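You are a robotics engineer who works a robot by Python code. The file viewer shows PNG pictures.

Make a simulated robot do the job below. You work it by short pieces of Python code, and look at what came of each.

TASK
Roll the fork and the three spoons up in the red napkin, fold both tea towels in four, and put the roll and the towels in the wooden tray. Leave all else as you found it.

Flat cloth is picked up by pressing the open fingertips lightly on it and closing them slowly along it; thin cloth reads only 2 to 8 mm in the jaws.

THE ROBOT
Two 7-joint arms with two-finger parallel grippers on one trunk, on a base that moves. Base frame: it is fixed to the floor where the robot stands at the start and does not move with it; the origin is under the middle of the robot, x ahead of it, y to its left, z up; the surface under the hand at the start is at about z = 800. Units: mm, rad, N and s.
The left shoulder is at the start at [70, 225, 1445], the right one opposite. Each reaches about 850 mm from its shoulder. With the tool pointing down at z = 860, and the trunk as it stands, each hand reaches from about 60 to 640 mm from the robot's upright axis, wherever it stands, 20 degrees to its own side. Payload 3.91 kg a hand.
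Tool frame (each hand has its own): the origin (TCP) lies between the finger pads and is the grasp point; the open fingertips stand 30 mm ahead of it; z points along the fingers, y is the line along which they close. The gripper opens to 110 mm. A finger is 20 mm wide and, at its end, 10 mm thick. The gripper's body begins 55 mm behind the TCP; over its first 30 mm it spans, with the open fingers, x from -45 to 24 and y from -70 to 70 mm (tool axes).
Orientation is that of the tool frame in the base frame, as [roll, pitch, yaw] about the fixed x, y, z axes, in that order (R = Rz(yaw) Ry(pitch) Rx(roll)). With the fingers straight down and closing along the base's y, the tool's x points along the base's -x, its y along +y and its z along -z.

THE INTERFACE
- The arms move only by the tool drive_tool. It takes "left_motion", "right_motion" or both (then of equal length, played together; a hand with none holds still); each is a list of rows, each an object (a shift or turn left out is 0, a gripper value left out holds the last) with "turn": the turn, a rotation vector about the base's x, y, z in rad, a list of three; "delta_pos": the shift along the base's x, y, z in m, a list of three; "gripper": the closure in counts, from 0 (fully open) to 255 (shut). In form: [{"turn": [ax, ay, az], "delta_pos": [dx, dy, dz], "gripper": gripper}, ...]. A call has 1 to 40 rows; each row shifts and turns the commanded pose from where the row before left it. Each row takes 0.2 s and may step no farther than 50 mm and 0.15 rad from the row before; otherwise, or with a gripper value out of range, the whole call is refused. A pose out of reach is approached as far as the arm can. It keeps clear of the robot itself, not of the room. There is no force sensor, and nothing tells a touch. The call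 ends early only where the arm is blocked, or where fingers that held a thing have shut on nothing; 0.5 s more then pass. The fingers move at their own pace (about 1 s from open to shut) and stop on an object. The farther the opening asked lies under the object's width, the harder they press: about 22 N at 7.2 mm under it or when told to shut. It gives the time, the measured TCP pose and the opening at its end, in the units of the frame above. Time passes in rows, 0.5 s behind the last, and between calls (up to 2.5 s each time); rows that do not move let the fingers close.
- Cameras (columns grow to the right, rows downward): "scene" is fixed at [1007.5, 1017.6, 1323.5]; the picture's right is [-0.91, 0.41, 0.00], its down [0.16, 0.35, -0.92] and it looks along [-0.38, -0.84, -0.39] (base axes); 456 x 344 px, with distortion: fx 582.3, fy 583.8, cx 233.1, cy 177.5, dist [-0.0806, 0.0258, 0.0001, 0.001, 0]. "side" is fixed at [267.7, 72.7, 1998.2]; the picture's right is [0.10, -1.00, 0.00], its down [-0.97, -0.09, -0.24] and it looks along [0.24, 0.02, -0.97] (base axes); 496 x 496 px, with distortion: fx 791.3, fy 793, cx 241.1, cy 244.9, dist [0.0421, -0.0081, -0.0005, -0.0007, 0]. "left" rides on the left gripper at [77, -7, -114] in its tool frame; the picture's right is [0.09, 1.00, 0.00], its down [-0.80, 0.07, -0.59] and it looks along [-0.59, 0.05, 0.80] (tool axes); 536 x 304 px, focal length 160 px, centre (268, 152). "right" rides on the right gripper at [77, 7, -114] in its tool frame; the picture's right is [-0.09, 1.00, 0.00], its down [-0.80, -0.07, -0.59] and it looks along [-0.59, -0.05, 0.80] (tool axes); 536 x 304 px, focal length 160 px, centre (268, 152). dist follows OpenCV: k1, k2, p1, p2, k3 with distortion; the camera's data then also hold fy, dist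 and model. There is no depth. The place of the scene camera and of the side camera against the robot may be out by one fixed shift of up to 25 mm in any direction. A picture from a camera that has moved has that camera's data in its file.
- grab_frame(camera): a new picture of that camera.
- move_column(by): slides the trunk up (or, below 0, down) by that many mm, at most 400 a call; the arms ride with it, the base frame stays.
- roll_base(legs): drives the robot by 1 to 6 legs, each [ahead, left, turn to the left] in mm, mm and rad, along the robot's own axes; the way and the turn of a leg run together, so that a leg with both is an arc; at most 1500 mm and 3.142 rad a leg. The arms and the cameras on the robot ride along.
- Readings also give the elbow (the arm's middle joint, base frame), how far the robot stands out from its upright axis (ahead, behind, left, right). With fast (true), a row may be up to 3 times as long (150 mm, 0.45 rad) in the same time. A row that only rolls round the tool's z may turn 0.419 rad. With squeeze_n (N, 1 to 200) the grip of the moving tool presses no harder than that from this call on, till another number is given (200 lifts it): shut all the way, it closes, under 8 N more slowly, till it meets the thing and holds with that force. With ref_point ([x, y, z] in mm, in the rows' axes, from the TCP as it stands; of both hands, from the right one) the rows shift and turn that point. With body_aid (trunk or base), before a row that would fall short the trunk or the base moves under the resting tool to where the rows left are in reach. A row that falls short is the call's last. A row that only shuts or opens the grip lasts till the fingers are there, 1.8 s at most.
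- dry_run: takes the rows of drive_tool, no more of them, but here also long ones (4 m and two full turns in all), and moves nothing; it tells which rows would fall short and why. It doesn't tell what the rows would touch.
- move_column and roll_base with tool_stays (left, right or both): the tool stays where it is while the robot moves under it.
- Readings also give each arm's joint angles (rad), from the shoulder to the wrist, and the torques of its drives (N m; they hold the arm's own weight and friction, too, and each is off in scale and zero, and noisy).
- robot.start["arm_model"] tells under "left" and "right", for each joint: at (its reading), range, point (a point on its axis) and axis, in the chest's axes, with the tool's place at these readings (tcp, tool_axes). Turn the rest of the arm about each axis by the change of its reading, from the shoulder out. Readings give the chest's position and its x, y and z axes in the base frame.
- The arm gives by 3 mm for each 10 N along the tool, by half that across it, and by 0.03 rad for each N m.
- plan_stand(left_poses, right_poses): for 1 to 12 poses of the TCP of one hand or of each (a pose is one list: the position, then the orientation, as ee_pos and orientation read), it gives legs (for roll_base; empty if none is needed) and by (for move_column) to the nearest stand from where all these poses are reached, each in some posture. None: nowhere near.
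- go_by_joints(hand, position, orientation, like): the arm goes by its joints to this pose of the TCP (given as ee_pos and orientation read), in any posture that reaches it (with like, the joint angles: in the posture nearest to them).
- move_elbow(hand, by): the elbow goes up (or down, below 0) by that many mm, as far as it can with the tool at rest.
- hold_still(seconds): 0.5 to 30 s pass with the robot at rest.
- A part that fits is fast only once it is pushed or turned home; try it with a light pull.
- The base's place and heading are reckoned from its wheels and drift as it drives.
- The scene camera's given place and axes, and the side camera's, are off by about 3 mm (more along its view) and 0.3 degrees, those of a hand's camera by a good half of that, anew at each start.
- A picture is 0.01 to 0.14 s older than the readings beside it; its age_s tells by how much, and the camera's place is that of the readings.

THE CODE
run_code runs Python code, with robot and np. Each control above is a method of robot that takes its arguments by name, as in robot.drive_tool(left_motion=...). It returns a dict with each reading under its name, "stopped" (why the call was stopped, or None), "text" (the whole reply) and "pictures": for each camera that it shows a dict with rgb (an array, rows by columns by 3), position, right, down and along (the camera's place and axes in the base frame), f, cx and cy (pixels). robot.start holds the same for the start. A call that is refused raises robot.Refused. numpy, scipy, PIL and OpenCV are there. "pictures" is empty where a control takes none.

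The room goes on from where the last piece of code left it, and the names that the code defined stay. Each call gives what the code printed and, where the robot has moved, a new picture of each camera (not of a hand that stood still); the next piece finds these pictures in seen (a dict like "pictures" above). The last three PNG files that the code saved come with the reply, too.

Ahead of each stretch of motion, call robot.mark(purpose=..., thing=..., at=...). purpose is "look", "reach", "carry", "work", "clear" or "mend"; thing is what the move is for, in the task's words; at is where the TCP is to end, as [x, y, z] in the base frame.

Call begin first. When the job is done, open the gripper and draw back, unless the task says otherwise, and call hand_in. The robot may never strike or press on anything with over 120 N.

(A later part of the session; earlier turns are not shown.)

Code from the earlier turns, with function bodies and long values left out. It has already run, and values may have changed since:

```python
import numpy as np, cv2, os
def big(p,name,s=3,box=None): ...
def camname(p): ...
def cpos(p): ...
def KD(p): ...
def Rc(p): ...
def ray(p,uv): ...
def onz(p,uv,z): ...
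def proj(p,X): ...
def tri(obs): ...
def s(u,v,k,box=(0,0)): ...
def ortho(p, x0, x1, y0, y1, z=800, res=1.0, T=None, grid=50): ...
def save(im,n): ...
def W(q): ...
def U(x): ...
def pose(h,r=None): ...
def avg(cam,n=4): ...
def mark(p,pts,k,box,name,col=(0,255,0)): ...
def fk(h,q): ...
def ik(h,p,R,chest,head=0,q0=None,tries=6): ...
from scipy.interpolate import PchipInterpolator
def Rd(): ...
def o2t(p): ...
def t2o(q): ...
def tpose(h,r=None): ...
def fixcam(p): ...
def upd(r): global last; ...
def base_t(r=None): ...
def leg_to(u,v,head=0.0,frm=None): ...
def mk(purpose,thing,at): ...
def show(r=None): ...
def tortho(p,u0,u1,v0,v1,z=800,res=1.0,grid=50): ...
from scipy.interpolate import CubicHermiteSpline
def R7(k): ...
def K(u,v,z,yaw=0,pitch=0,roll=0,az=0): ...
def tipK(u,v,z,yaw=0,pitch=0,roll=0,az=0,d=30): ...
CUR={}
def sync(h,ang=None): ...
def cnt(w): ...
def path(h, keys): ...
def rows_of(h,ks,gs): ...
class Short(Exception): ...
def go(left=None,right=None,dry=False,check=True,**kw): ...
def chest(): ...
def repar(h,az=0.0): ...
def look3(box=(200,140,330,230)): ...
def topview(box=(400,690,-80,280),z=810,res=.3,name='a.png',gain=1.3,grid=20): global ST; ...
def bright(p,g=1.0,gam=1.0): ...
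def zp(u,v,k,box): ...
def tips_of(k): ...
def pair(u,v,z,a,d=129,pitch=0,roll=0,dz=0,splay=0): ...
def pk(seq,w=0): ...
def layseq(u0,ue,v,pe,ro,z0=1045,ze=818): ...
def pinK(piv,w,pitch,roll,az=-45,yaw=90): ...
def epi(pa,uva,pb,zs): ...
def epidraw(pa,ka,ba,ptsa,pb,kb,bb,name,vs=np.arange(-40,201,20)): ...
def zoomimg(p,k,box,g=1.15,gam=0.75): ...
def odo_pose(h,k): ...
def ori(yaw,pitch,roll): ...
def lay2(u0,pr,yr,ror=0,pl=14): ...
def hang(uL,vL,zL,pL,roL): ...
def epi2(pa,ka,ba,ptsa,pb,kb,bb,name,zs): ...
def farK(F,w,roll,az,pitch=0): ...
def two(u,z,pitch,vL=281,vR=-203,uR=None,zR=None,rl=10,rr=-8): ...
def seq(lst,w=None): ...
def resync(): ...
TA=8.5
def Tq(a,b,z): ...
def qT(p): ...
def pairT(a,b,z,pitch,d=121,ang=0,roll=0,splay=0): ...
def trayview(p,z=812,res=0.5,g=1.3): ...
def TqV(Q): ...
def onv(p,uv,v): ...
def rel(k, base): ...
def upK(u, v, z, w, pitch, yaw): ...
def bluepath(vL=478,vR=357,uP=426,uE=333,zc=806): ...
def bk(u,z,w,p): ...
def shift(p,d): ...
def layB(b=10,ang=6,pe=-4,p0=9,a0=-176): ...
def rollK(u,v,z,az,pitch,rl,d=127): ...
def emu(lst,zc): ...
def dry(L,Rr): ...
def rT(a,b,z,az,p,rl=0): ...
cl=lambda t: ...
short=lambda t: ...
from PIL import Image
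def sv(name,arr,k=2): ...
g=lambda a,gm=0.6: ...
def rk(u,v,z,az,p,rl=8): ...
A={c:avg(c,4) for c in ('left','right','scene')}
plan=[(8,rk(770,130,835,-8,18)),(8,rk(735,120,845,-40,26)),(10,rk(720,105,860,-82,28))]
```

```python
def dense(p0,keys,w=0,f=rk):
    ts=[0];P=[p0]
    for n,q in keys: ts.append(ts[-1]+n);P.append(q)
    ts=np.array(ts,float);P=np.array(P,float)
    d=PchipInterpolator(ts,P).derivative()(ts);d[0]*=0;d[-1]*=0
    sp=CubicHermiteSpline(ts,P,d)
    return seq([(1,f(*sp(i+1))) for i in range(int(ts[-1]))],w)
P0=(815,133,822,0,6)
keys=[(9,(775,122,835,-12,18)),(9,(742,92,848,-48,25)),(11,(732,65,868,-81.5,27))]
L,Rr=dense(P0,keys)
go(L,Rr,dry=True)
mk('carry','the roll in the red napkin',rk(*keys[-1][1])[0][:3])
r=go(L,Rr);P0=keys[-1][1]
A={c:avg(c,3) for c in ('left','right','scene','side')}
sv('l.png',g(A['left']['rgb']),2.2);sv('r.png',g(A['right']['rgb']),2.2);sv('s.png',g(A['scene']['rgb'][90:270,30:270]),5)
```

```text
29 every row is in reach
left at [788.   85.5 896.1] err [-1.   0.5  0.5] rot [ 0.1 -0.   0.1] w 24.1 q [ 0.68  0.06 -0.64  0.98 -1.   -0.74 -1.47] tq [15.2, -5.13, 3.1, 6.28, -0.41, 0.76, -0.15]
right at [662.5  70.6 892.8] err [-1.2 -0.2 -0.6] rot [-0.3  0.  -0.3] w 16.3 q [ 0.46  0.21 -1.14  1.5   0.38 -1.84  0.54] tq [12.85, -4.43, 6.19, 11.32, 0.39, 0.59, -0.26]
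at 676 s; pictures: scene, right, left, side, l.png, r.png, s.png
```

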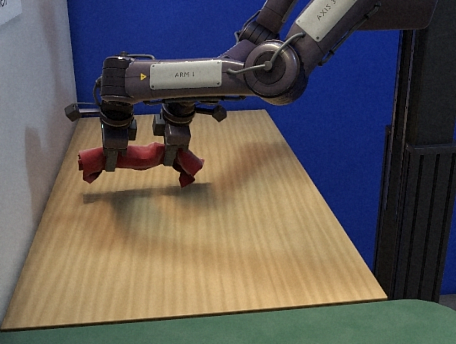

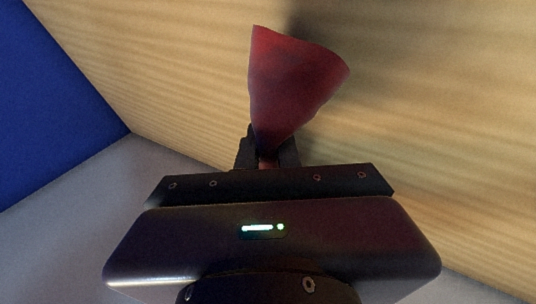

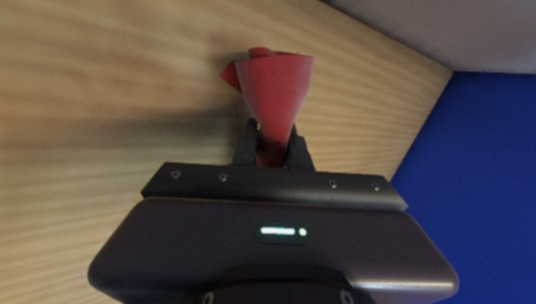

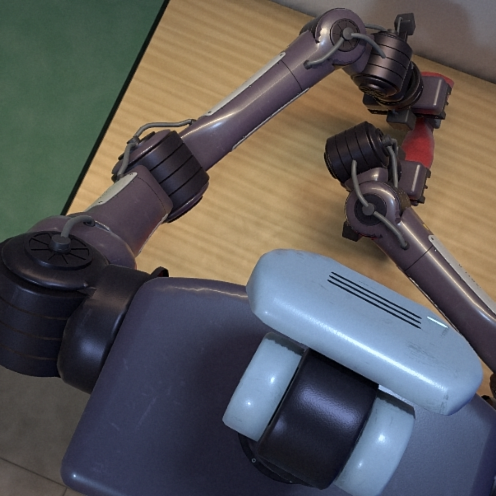

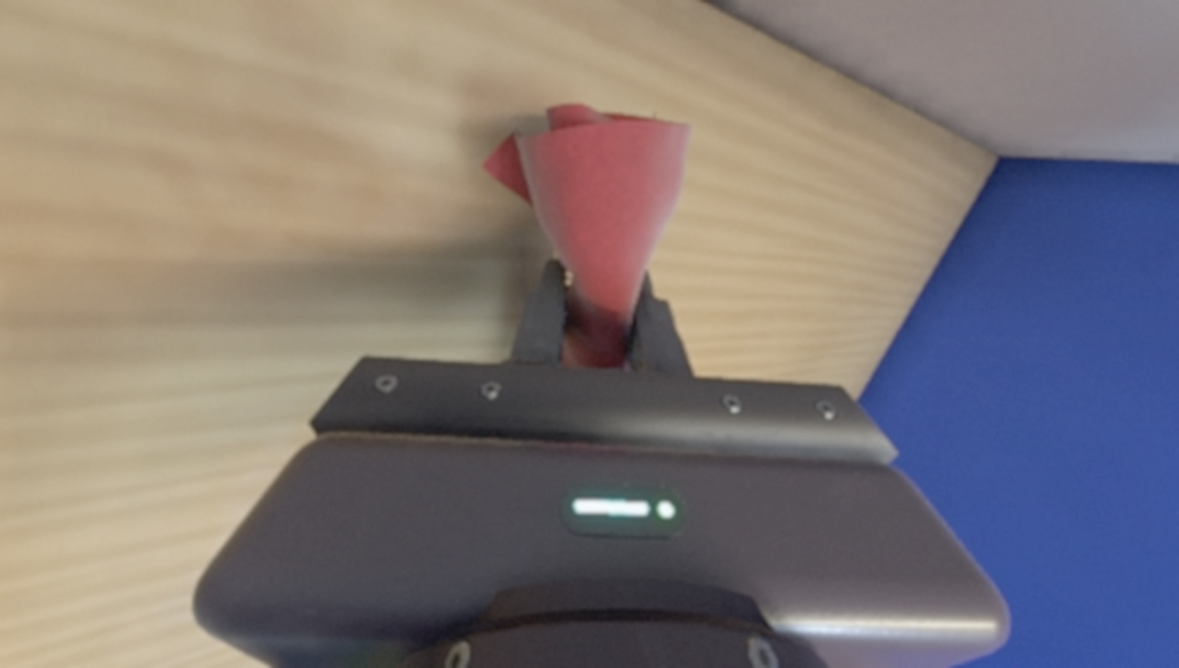

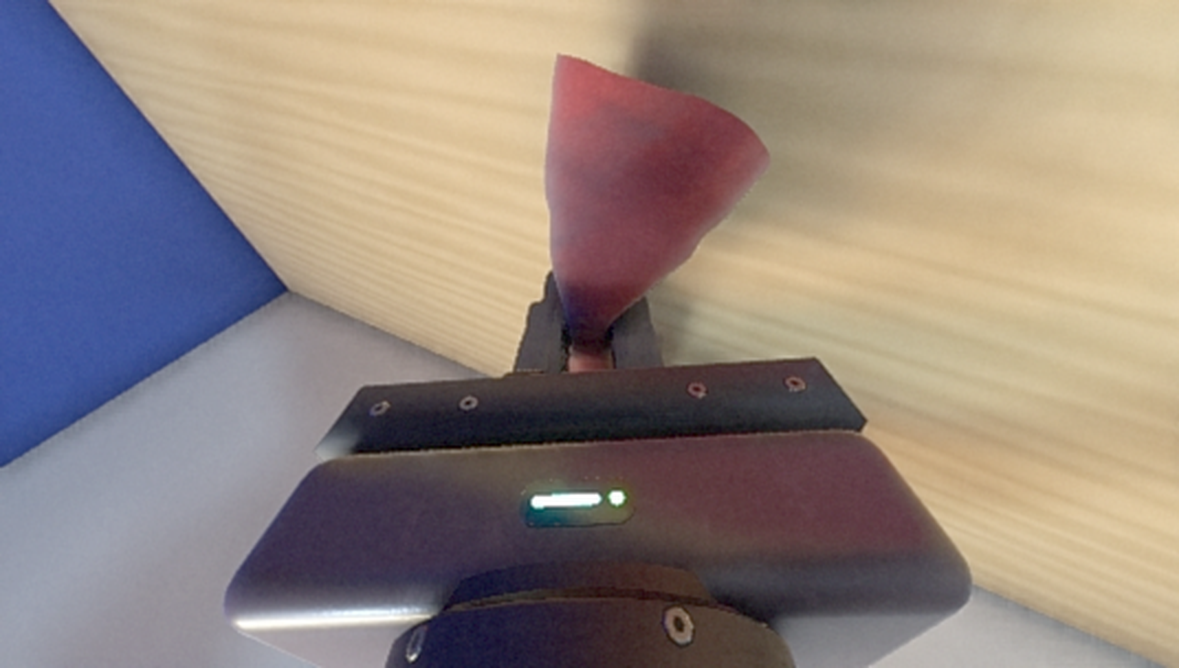

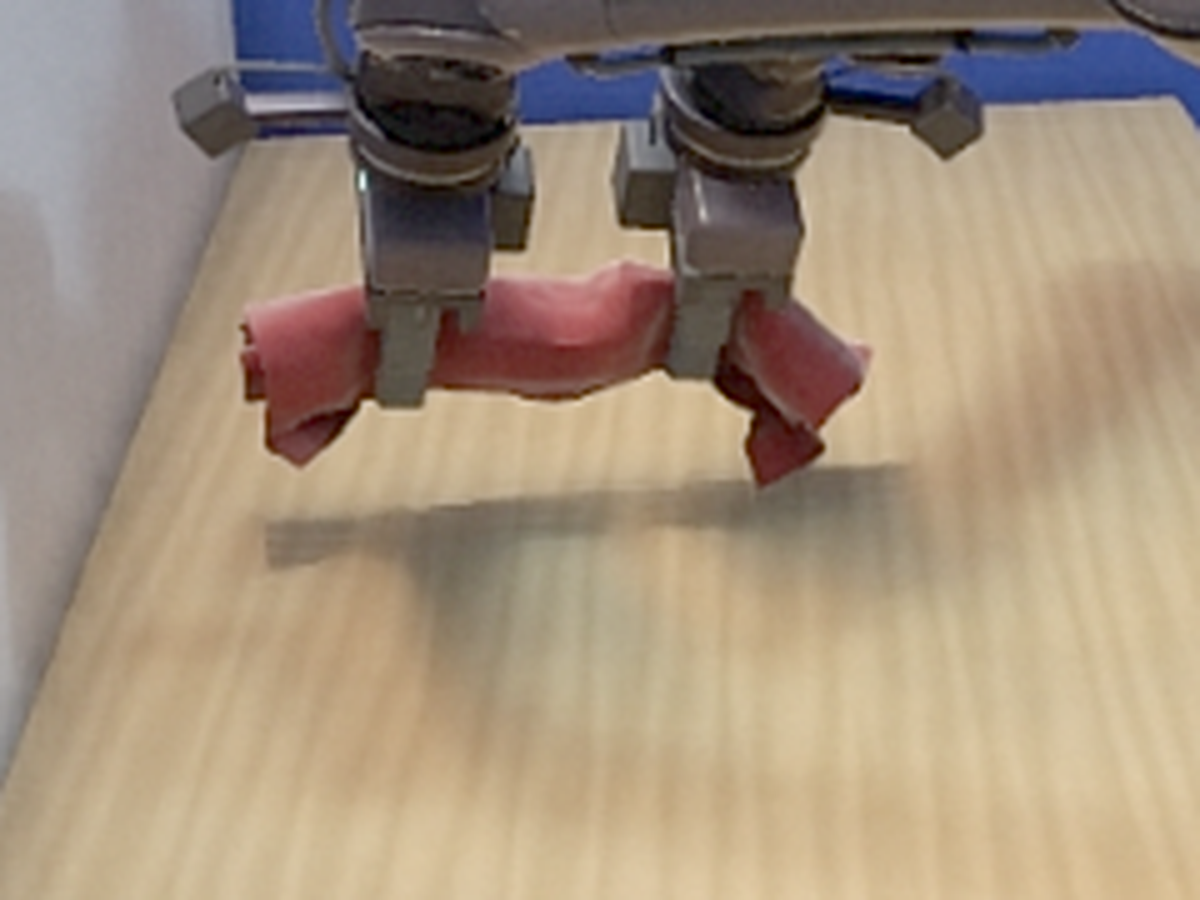

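```python
mk('carry','the roll in the red napkin',Tq(69,-120,930))
L,Rr=dense(P0,[(5,(732,65,900,-81.5,27))]);r=go(L,Rr);P0=(732,65,900,-81.5,27)
b0=base_t();legs=[leg_to(-50,450,0.0),leg_to(20,975,0.0,frm=(-50,450,0.0))];print(legs)
r=upd(robot.roll_base(legs=legs));resync();show()
A={c:avg(c,4) for c in ('left','right')}
sv('l.png',g(A['left']['rgb']),2.4);sv('r.png',g(A['right']['rgb']),2.4)
```

```text
left at [788.6  88.2 926.1] err [-0.4  3.1 -1.5] rot [0.3 0.  0.1] w 23.7 q [ 0.7   0.06 -0.6   1.04 -1.1  -0.78 -1.38] tq [17.67, -7.81, 3.39, 8.17, 0.06, 1.9, -0.12]
right at [663.3  69.3 925.6] err [-0.3 -1.5  0.2] rot [-0.5  0.  -0.5] w 15.9 q [ 0.49  0.23 -1.13  1.58  0.36 -1.93  0.53] tq [11.74, -5.32, 5.51, 10.69, 0.2, 1.19, -0.31]
[[-264.42280637046883, 328.56742465272646, -0.009724655831058693], [70.0, 525.0, 0.0]]
left rot off [-0.38  0.02 -0.02]
right rot off [0.3  0.06 0.51]
left [586.3 938.2 928.4] z [ 0.19 -0.43 -0.89] y [ 0.06 -0.89  0.44] w 21.1 q [ 0.7   0.06 -0.6   1.05 -1.11 -0.79 -1.37] tq [16.36, -5.1, 3.39, 6.64, -0.03, 1.07, -0.15]
right [461.  923.  925.1] z [ 0.18 -0.44 -0.88] y [-0.06  0.89 -0.45] w 15.5 q [ 0.49  0.23 -1.13  1.58  0.36 -1.93  0.53] tq [12.27, -4.25, 6.15, 10.38, 0.3, 0.71, -0.38]
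t 710.7 base [  9.36 977.3    0.  ] chest z 1346.1
at 711 s; pictures: scene, right, left, side, l.png, r.png
```

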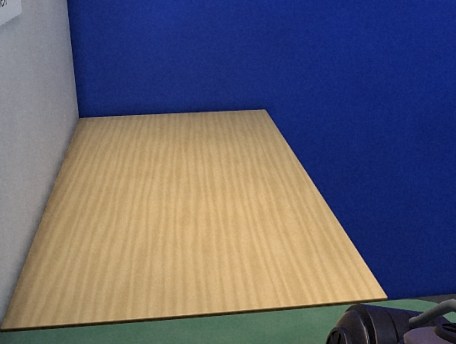

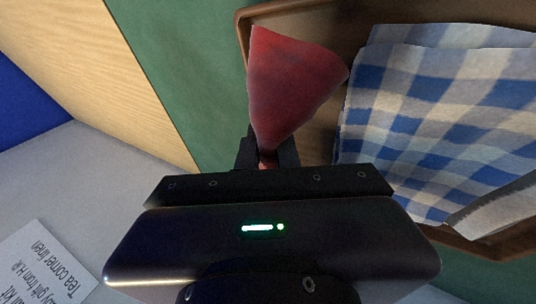

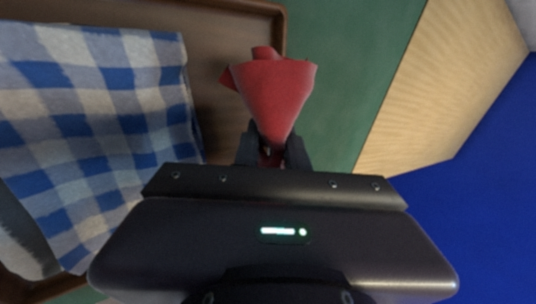

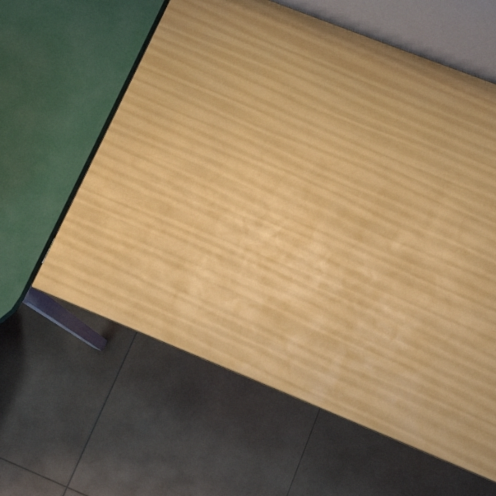

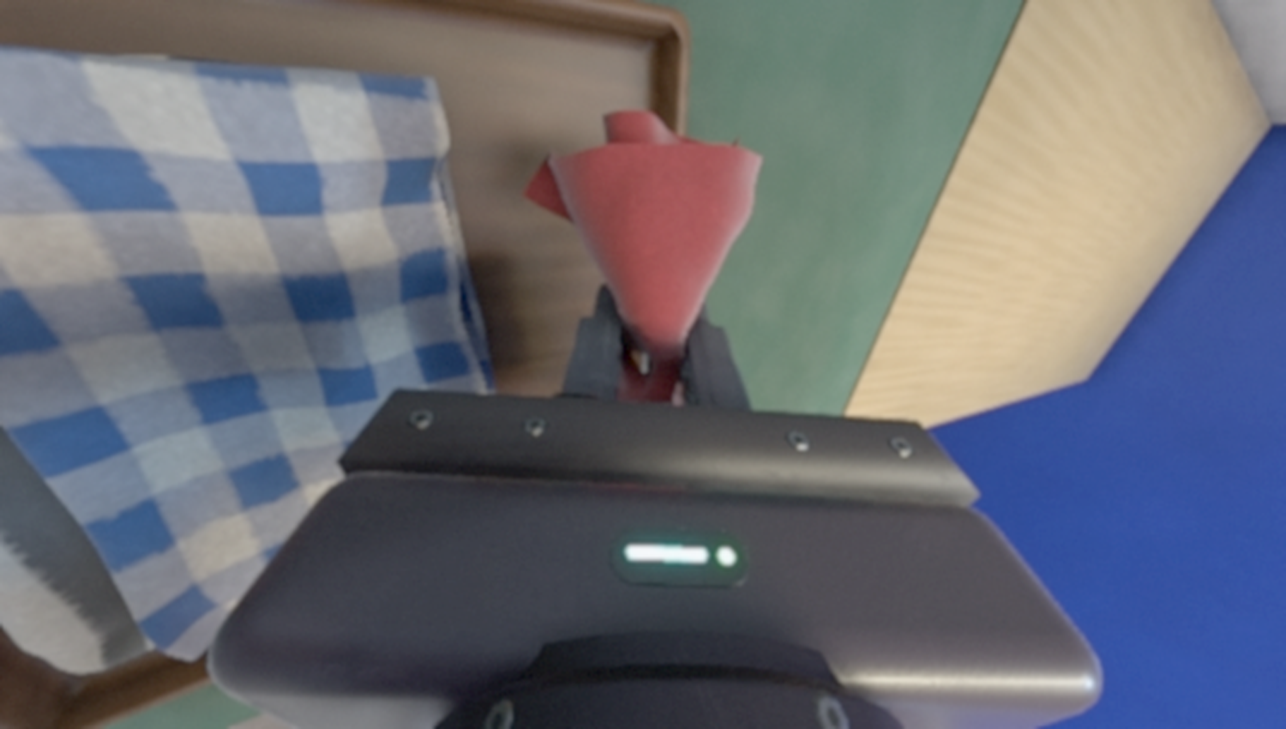

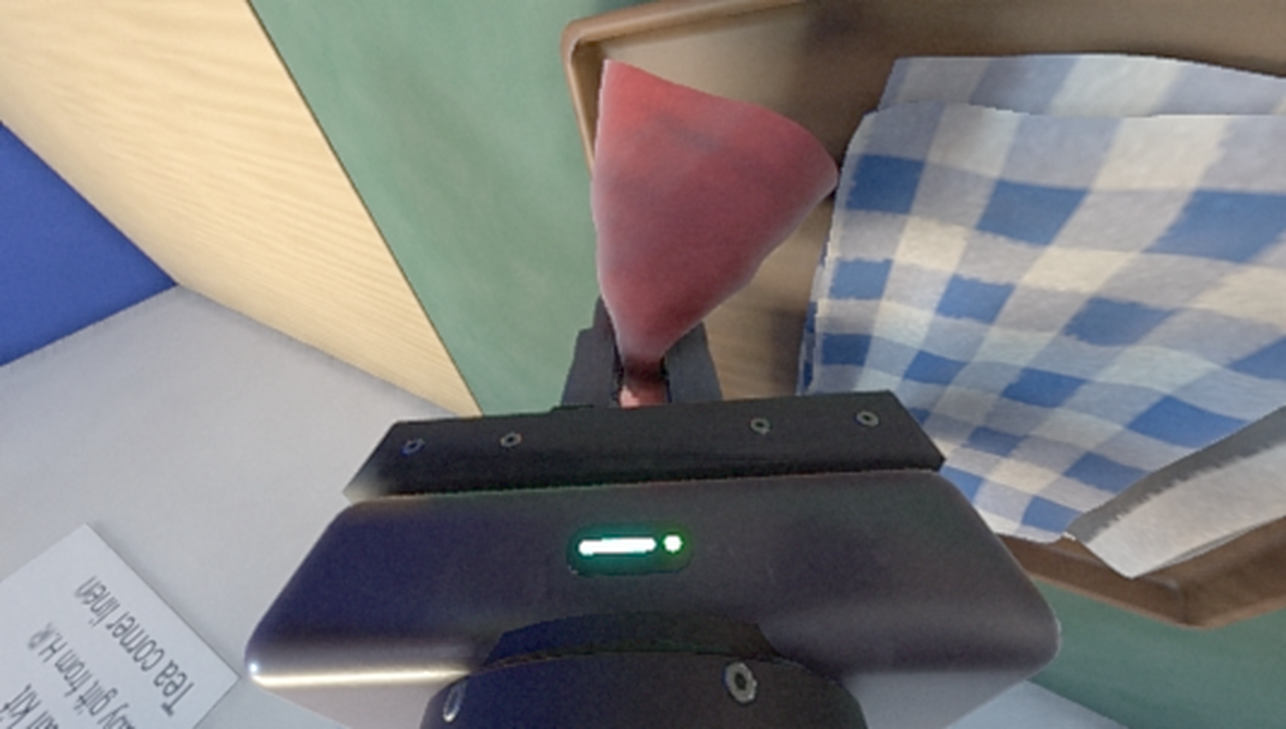

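```python
show()
A={c:avg(c,6) for c in ('left','right')}
for h in('left','right'): print(h,qT(tips_of(CUR[h])).round(1),CUR[h].round(1))
tl=trayview(A['left'],824,0.5,1.6);tr=trayview(A['right'],824,0.5,1.6)
print(type(tl),getattr(tl,'shape',None))
Image.fromarray(np.asarray(tl)).save('tl.png');Image.fromarray(np.asarray(tr)).save('tr.png')
sv('l.png',g(A['left']['rgb'][30:190,200:340],.5),7)
```

```text
left [586.3 938.2 928.4] z [ 0.19 -0.43 -0.89] y [ 0.06 -0.89  0.44] w 21.1 q [ 0.7   0.06 -0.6   1.05 -1.11 -0.79 -1.37] tq [16.36, -5.1, 3.39, 6.64, -0.03, 1.07, -0.15]
right [461.  923.  925.1] z [ 0.18 -0.44 -0.88] y [-0.06  0.89 -0.45] w 15.5 q [ 0.49  0.23 -1.13  1.58  0.36 -1.93  0.53] tq [12.27, -4.25, 6.15, 10.38, 0.3, 0.71, -0.38]
t 710.7 base [  9.36 977.3    0.  ] chest z 1346.1
left [  56.2 -130.5  901.9] [586.3 938.2 928.4 -90.   27.    8.  -81.8]
right [ -69.9 -127.   898.6] [461.  923.  925.1  90.   27.    8.  -81.8]
<class 'numpy.ndarray'> (800, 880, 3)
at 711 s; pictures: tl.png, tr.png, l.png
```

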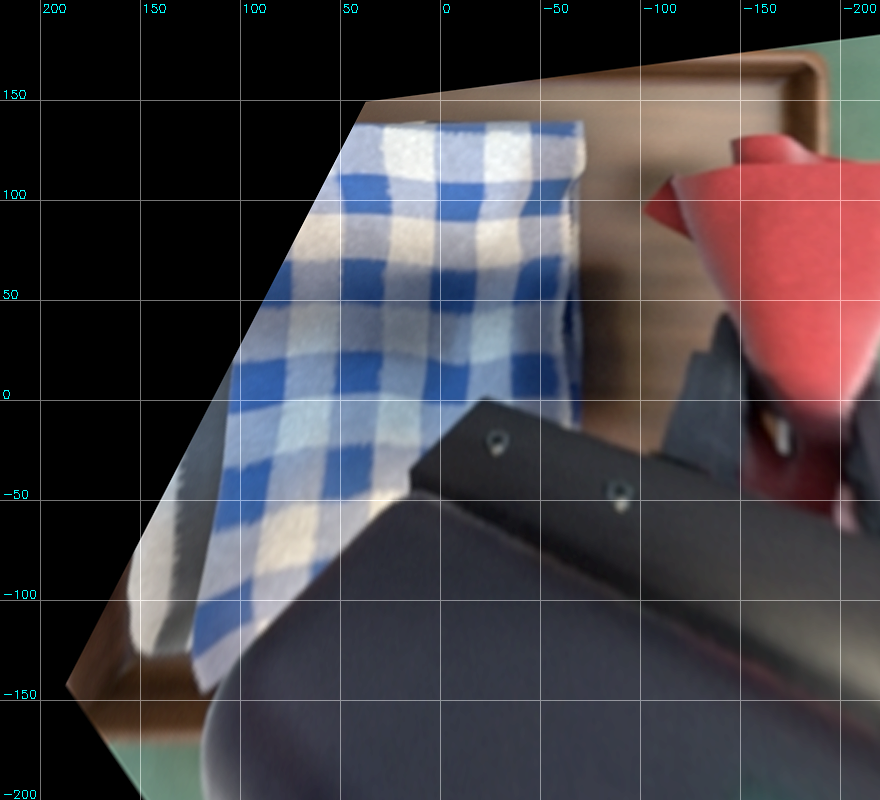

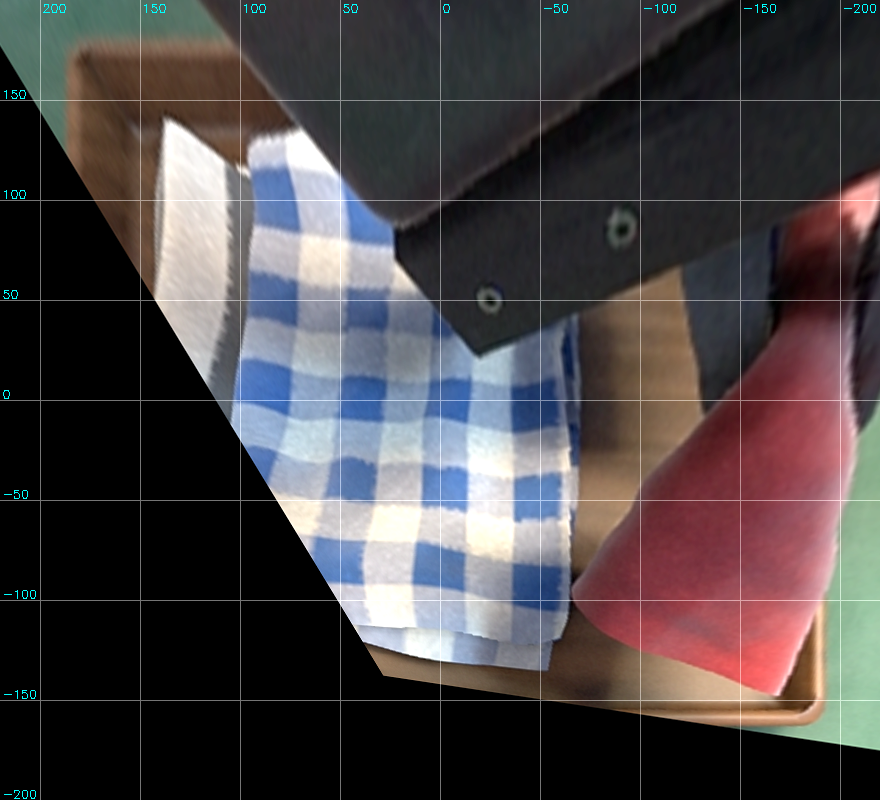

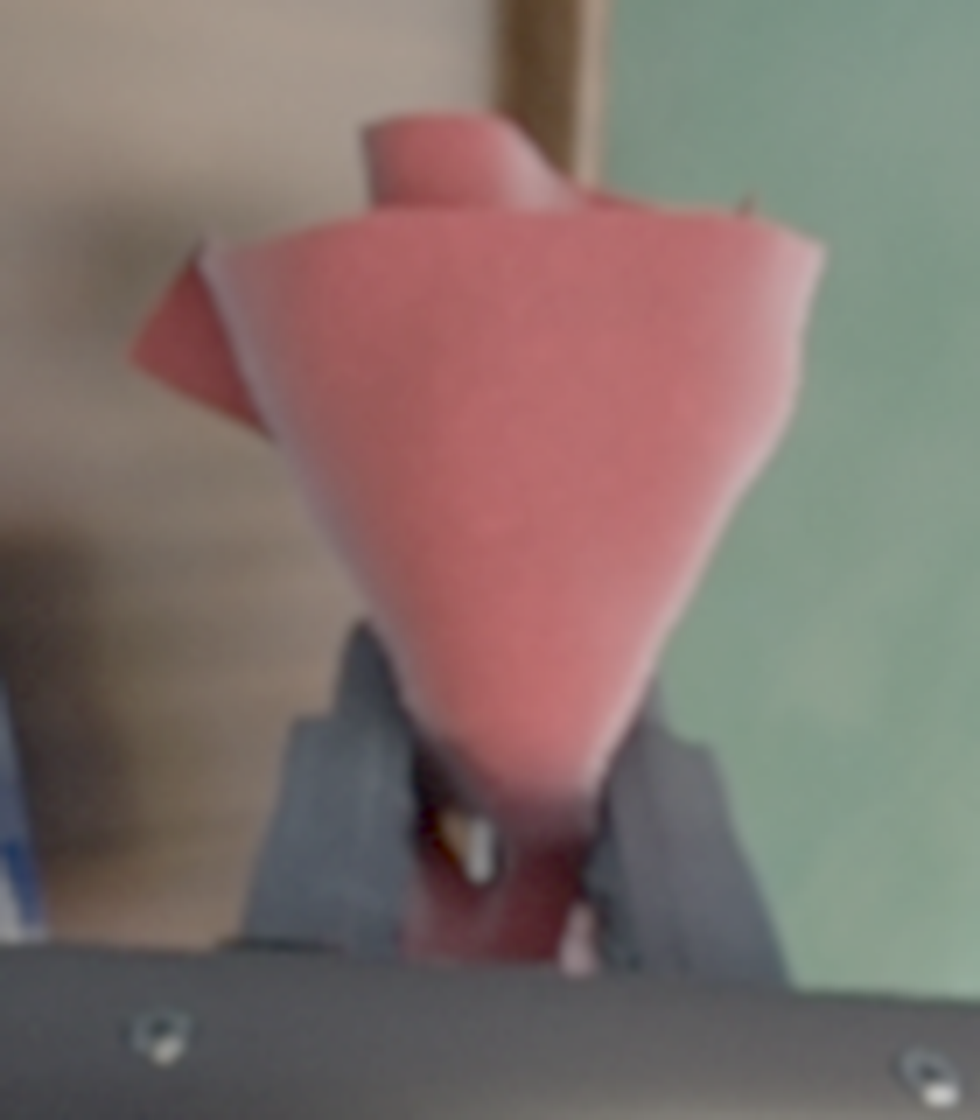

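```python
fT=lambda a,b,z,az,p: rk(*Tq(a,b,z),TA-90+az,p)
P0=(-6.85,-128.75,900.25,-0.3,27)
keys=[(8,(10,-160,864,0,29)),(7,(11,-146,838,0,30)),(8,(11,-124,821,0,30))]
L,Rr=dense(P0,keys,0,fT)
mk('carry','the roll in the red napkin',fT(*keys[-1][1])[0][:3])
r=go(L,Rr);P0=keys[-1][1]
A={c:avg(c,5) for c in ('left','right')}
sv('l.png',g(A['left']['rgb']),2.4);sv('r.png',g(A['right']['rgb']),2.4)
for h in('left','right'):
    p,R=tpose(h);print(h,qT(p+30*R[:,2]).round(1))
```

```text
left at [603.8 947.2 847.6] err [ 0.8  0.7 -0.3] rot [ 0.1 -0.2  0.1] w 21.1 q [ 0.72  0.03 -0.69  0.73 -0.86 -0.54 -1.64] tq [17.49, -4.99, 3.57, 6.33, 0.0, 1.03, -0.05]
right at [478.1 932.4 844.9] err [ 0.4  0.2 -0.6] rot [-0.1  0.2 -0.2] w 15.5 q [ 0.48  0.1  -1.16  1.24  0.36 -1.72  0.56] tq [12.57, -5.39, 4.77, 10.48, 0.41, 0.25, -0.33]
left [  75.  -125.5  821.9]
right [ -51.8 -121.7  819.2]
at 716 s; pictures: scene, right, left, side, l.png, r.png
```

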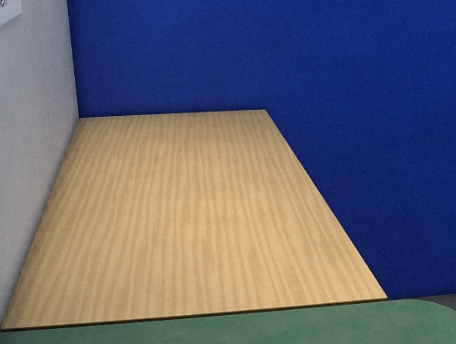

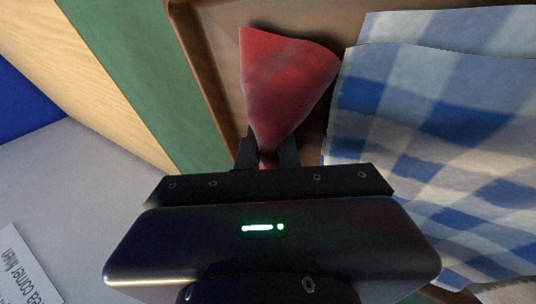

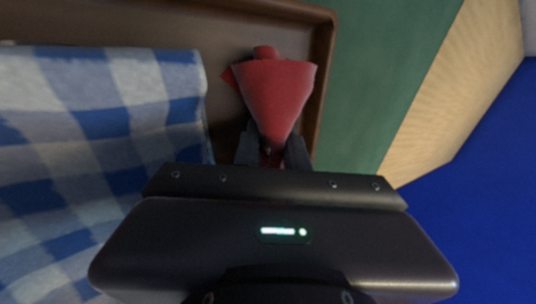

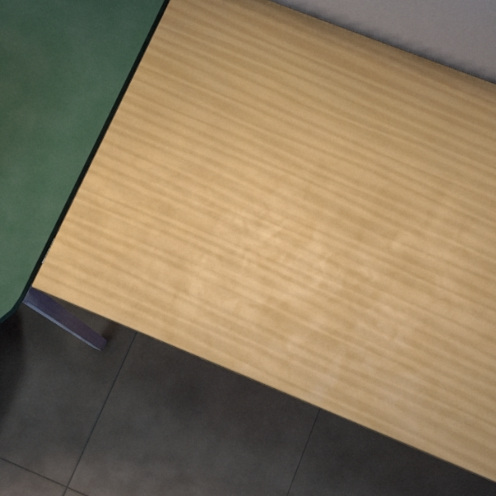

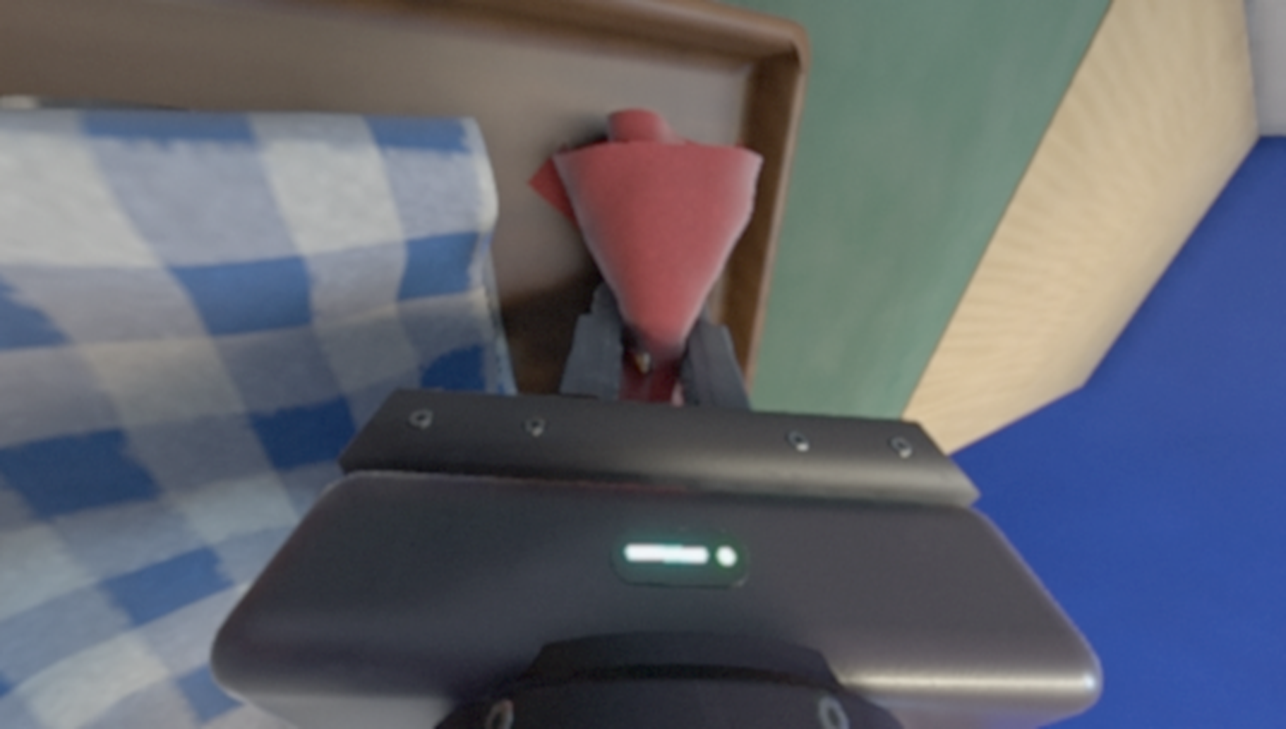

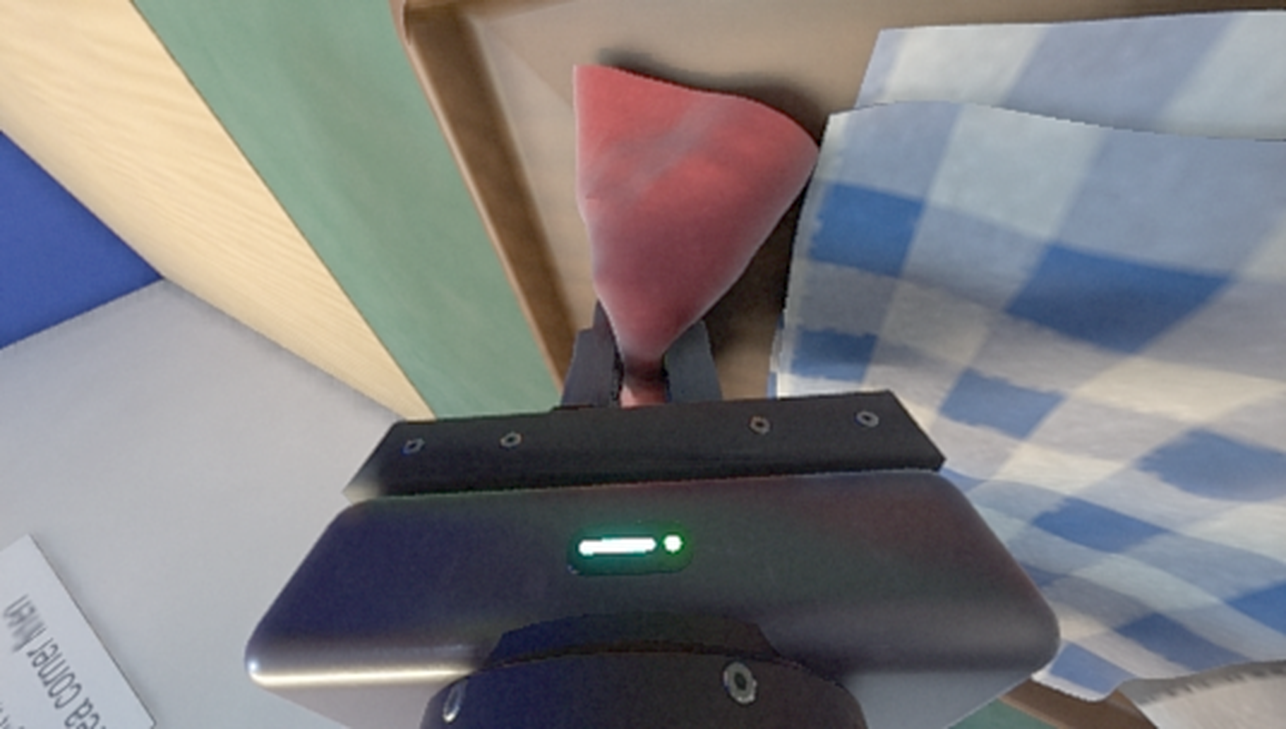

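```python
show()
def shifted(k,da=0,db=0,dz=0):
    q=k.copy();q[:3]+=Tq(da,db,dz)-Tq(0,0,0);return q
kl,kr=CUR['left'].copy(),CUR['right'].copy()
def opening(k,w0,w1,dz0,n=9):
    ks=[(2,shifted(k,0,0,dz0),w0-2)]
    for i in range(1,n+1):
        d=(w1-w0)*i/n
        ks.append((1,shifted(k,0,-d/2*np.cos(np.radians(30))+3*i/n,dz0+d/2*.5),w0+d))
    return ks+[(1,None,w1)]
L=opening(kl,21,58,-2);Rr=opening(kr,15.5,56,-0.5)
mk('clear','the roll in the red napkin',L[-2][1][:3])
r=go(L,Rr)
A={c:avg(c,5) for c in ('left','right')}
sv('l.png',g(A['left']['rgb']),2.4);sv('r.png',g(A['right']['rgb']),2.4)
```

```text
left [603.8 947.2 847.6] z [ 0.2  -0.47 -0.86] y [ 0.06 -0.87  0.49] w 21.1 q [ 0.72  0.03 -0.69  0.73 -0.86 -0.54 -1.64] tq [17.49, -4.99, 3.57, 6.33, 0.0, 1.03, -0.05]
right [478.1 932.4 844.9] z [ 0.19 -0.48 -0.86] y [-0.06  0.87 -0.5 ] w 15.5 q [ 0.48  0.1  -1.16  1.24  0.36 -1.72  0.56] tq [12.57, -5.39, 4.77, 10.48, 0.41, 0.25, -0.33]
t 715.8 base [  9.46 977.33   0.  ] chest z 1346.1
left at [606.7 933.3 853.6] err [ 1.7 -0.2 -1.6] rot [ 0.  -0.1 -0.1] w 57.7 q [ 0.75 -0.   -0.69  0.69 -0.86 -0.54 -1.64] tq [16.62, -3.51, 3.07, 6.51, 0.34, 0.49, -0.07]
right at [481.4 918.4 854.1] err [ 1.4  0.6 -1. ] rot [-0.   0.3  0.1] w 55.9 q [ 0.47  0.14 -1.14  1.3   0.35 -1.74  0.54] tq [11.72, -3.84, 4.81, 9.96, 0.6, -0.18, -0.1]
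at 719 s; pictures: scene, right, left, side, l.png, r.png
```

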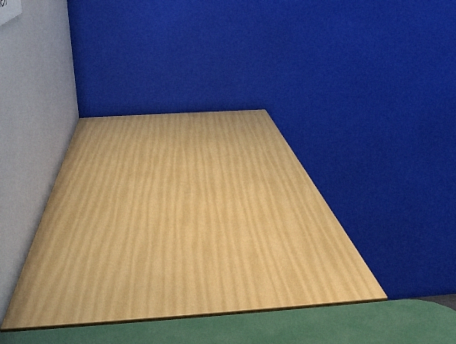

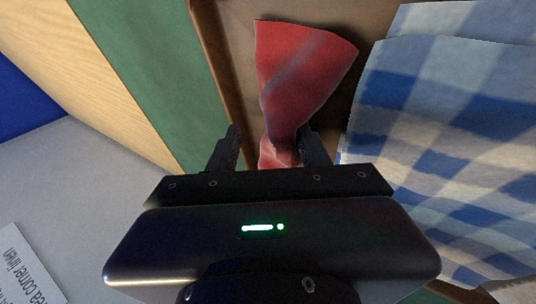

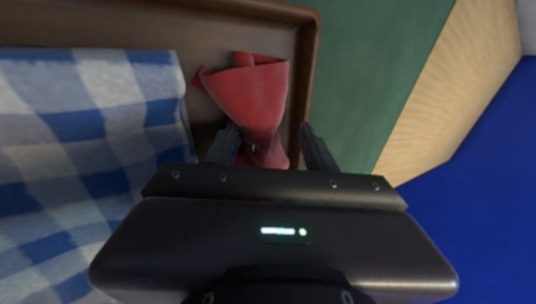

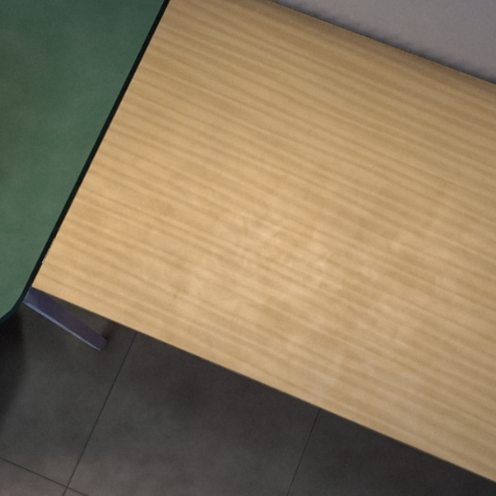

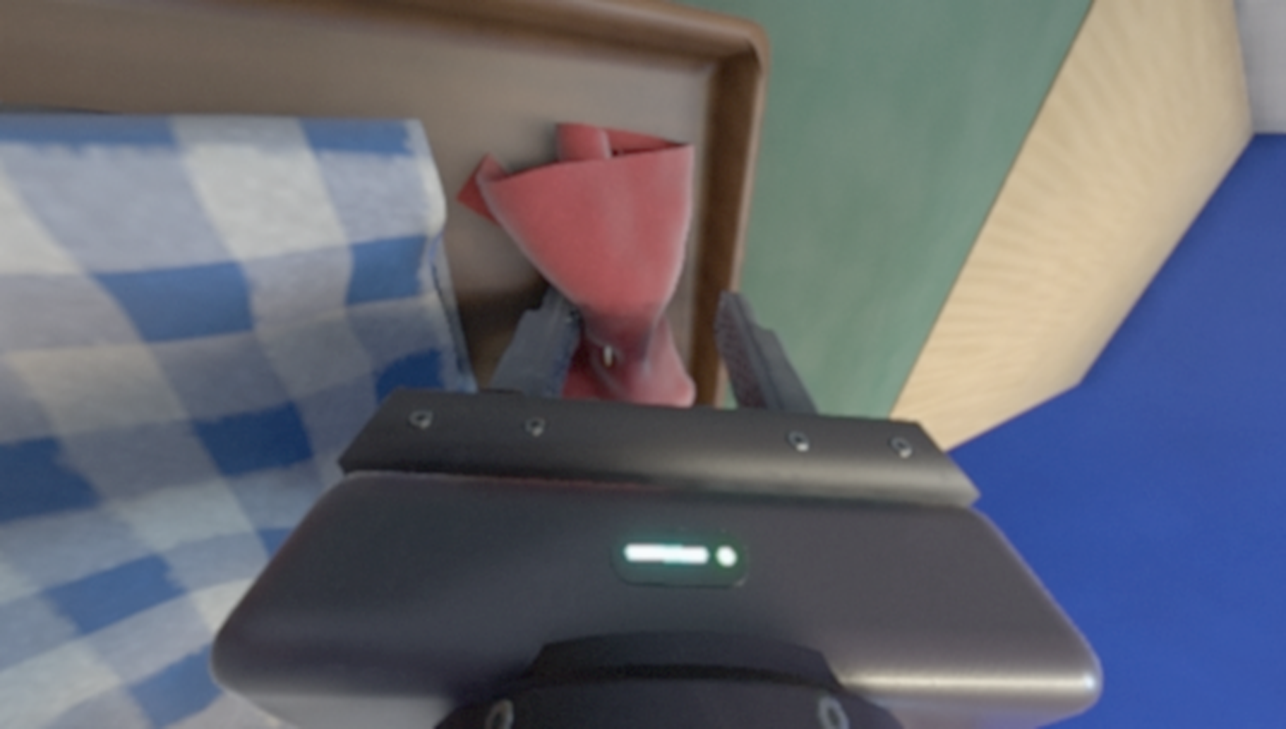

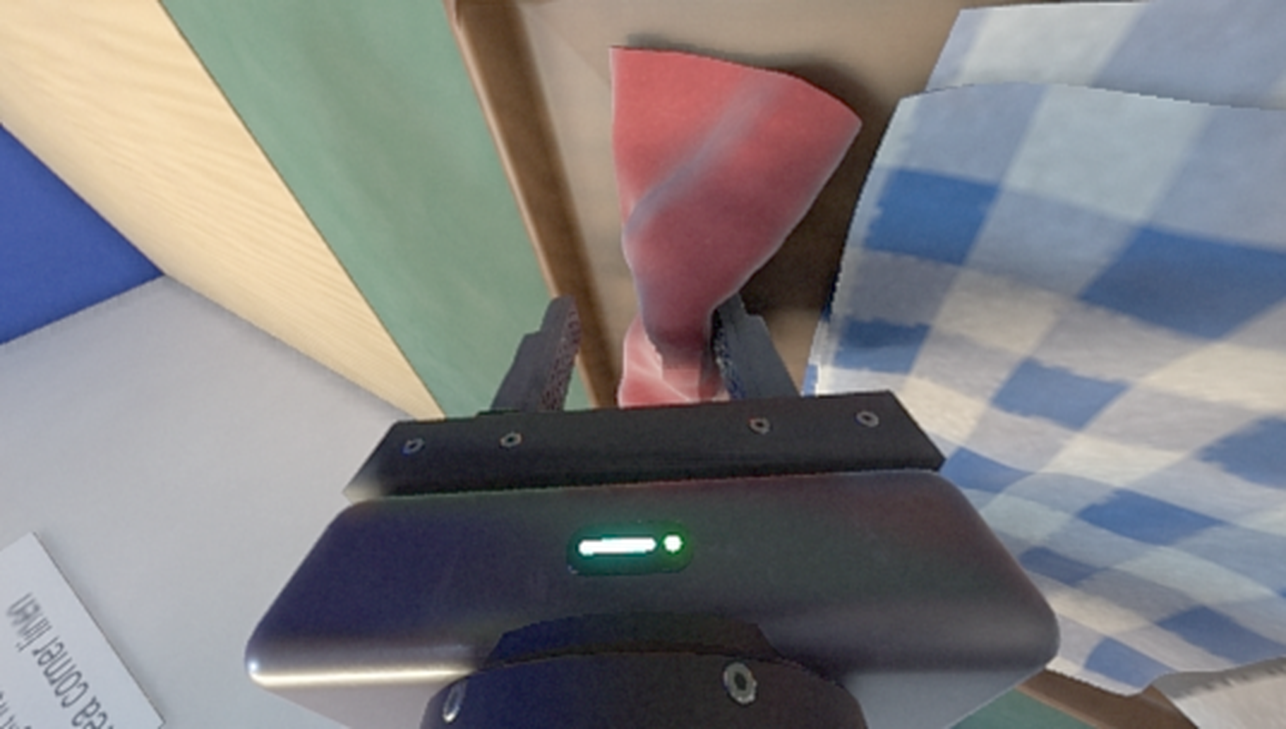

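```python
kl,kr=CUR['left'].copy(),CUR['right'].copy()
def out(k,da,w):
    e=shifted(k,da,55,150);e[4]=24
    return [(4,shifted(k,0,9,4),w),(5,shifted(k,0,23,32),w),(3,shifted(k,da*.3,38,75),w),(5,e,(100,))]
L=out(kl,5,58);Rr=out(kr,-25,56)
go(L,Rr,dry=True)
mk('clear','the roll in the red napkin',L[-1][1][:3])
r=go(L,Rr,squeeze_n=200)
A={c:avg(c,8) for c in ('left','right')}
Image.fromarray(trayview(A['left'],826,0.4,1.7)).save('tl.png');Image.fromarray(trayview(A['right'],826,0.4,1.5)).save('tr.png')
sv('l.png',np.vstack([g(A['left']['rgb'][:190,100:400]),g(A['right']['rgb'][:190,150:450])]),3.6)
```

```text
17 right hand would fall short: row 14, 15, 16 (row 14: joint 6 at its end (1 is at the shoulder); short by 6.0 mm and 0.0 rad; the last pose is in reach with the trunk moved by 50.0 mm; with body_aid the robot looks for a place from which the rows are in reach)
Traceback (most recent call last):
  File "code263", line 8, in <module>
    r=go(L,Rr,squeeze_n=200)
  File "code18", line 19, in go
    if 'every row' not in tx: raise Short(tx)
                              ^^^^^^^^^^^^^^^
Short: right hand would fall short: row 14, 15, 16 (row 14: joint 6 at its end (1 is at the shoulder); short by 6.0 mm and 0.0 rad; the last pose is in reach with the trunk moved by 50.0 mm; with body_aid the robot looks for a place from which the rows are in reach)
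at 719 s; pictures: scene, side
```

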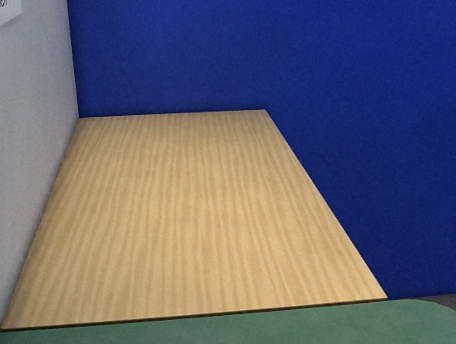

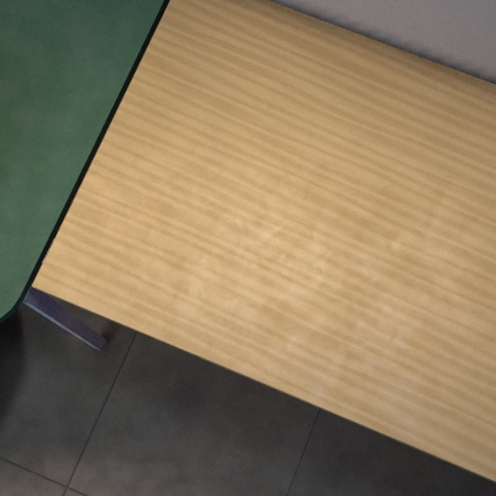

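```python
def out(k,da,w):
    m=shifted(k,da*.3,32,75);m[4]=24
    e=shifted(k,da,30,160);e[4]=10
    return [(4,shifted(k,0,9,4),w),(5,shifted(k,0,23,32),w),(3,m,w),(6,e,(100,))]
L=out(kl,5,58);Rr=out(kr,-25,56)
mk('clear','the roll in the red napkin',L[-1][1][:3])
r=go(L,Rr,squeeze_n=200)
A={c:avg(c,8) for c in ('left','right')}
Image.fromarray(trayview(A['left'],826,0.4,1.7)).save('tl.png');Image.fromarray(trayview(A['right'],826,0.4,1.5)).save('tr.png')
sv('l.png',np.vstack([g(A['left']['rgb'][:190,100:400]),g(A['right']['rgb'][:190,150:450])]),3.6)
```

```text
left at [ 607.   963.8 1014.2] err [ 1.6 -0.2 -1. ] rot [ 0.2 -0.4 -0.3] w 99.9 q [ 1.13  0.05 -0.96  0.92 -1.46 -0.69 -0.84] tq [19.48, -2.68, 5.85, 3.89, 0.45, 0.05, -0.15]
right at [ 451.9  944.  1013.7] err [ 1.1  0.3 -1.4] rot [ 0.2  0.1 -0.2] w 100.3 q [ 0.24  0.04 -0.64  1.88 -0.1  -2.    0.59] tq [10.06, -3.92, 1.77, 10.21, 0.23, -0.09, -0.06]
at 724 s; pictures: scene, right, left, side, tl.png, tr.png, l.png
```

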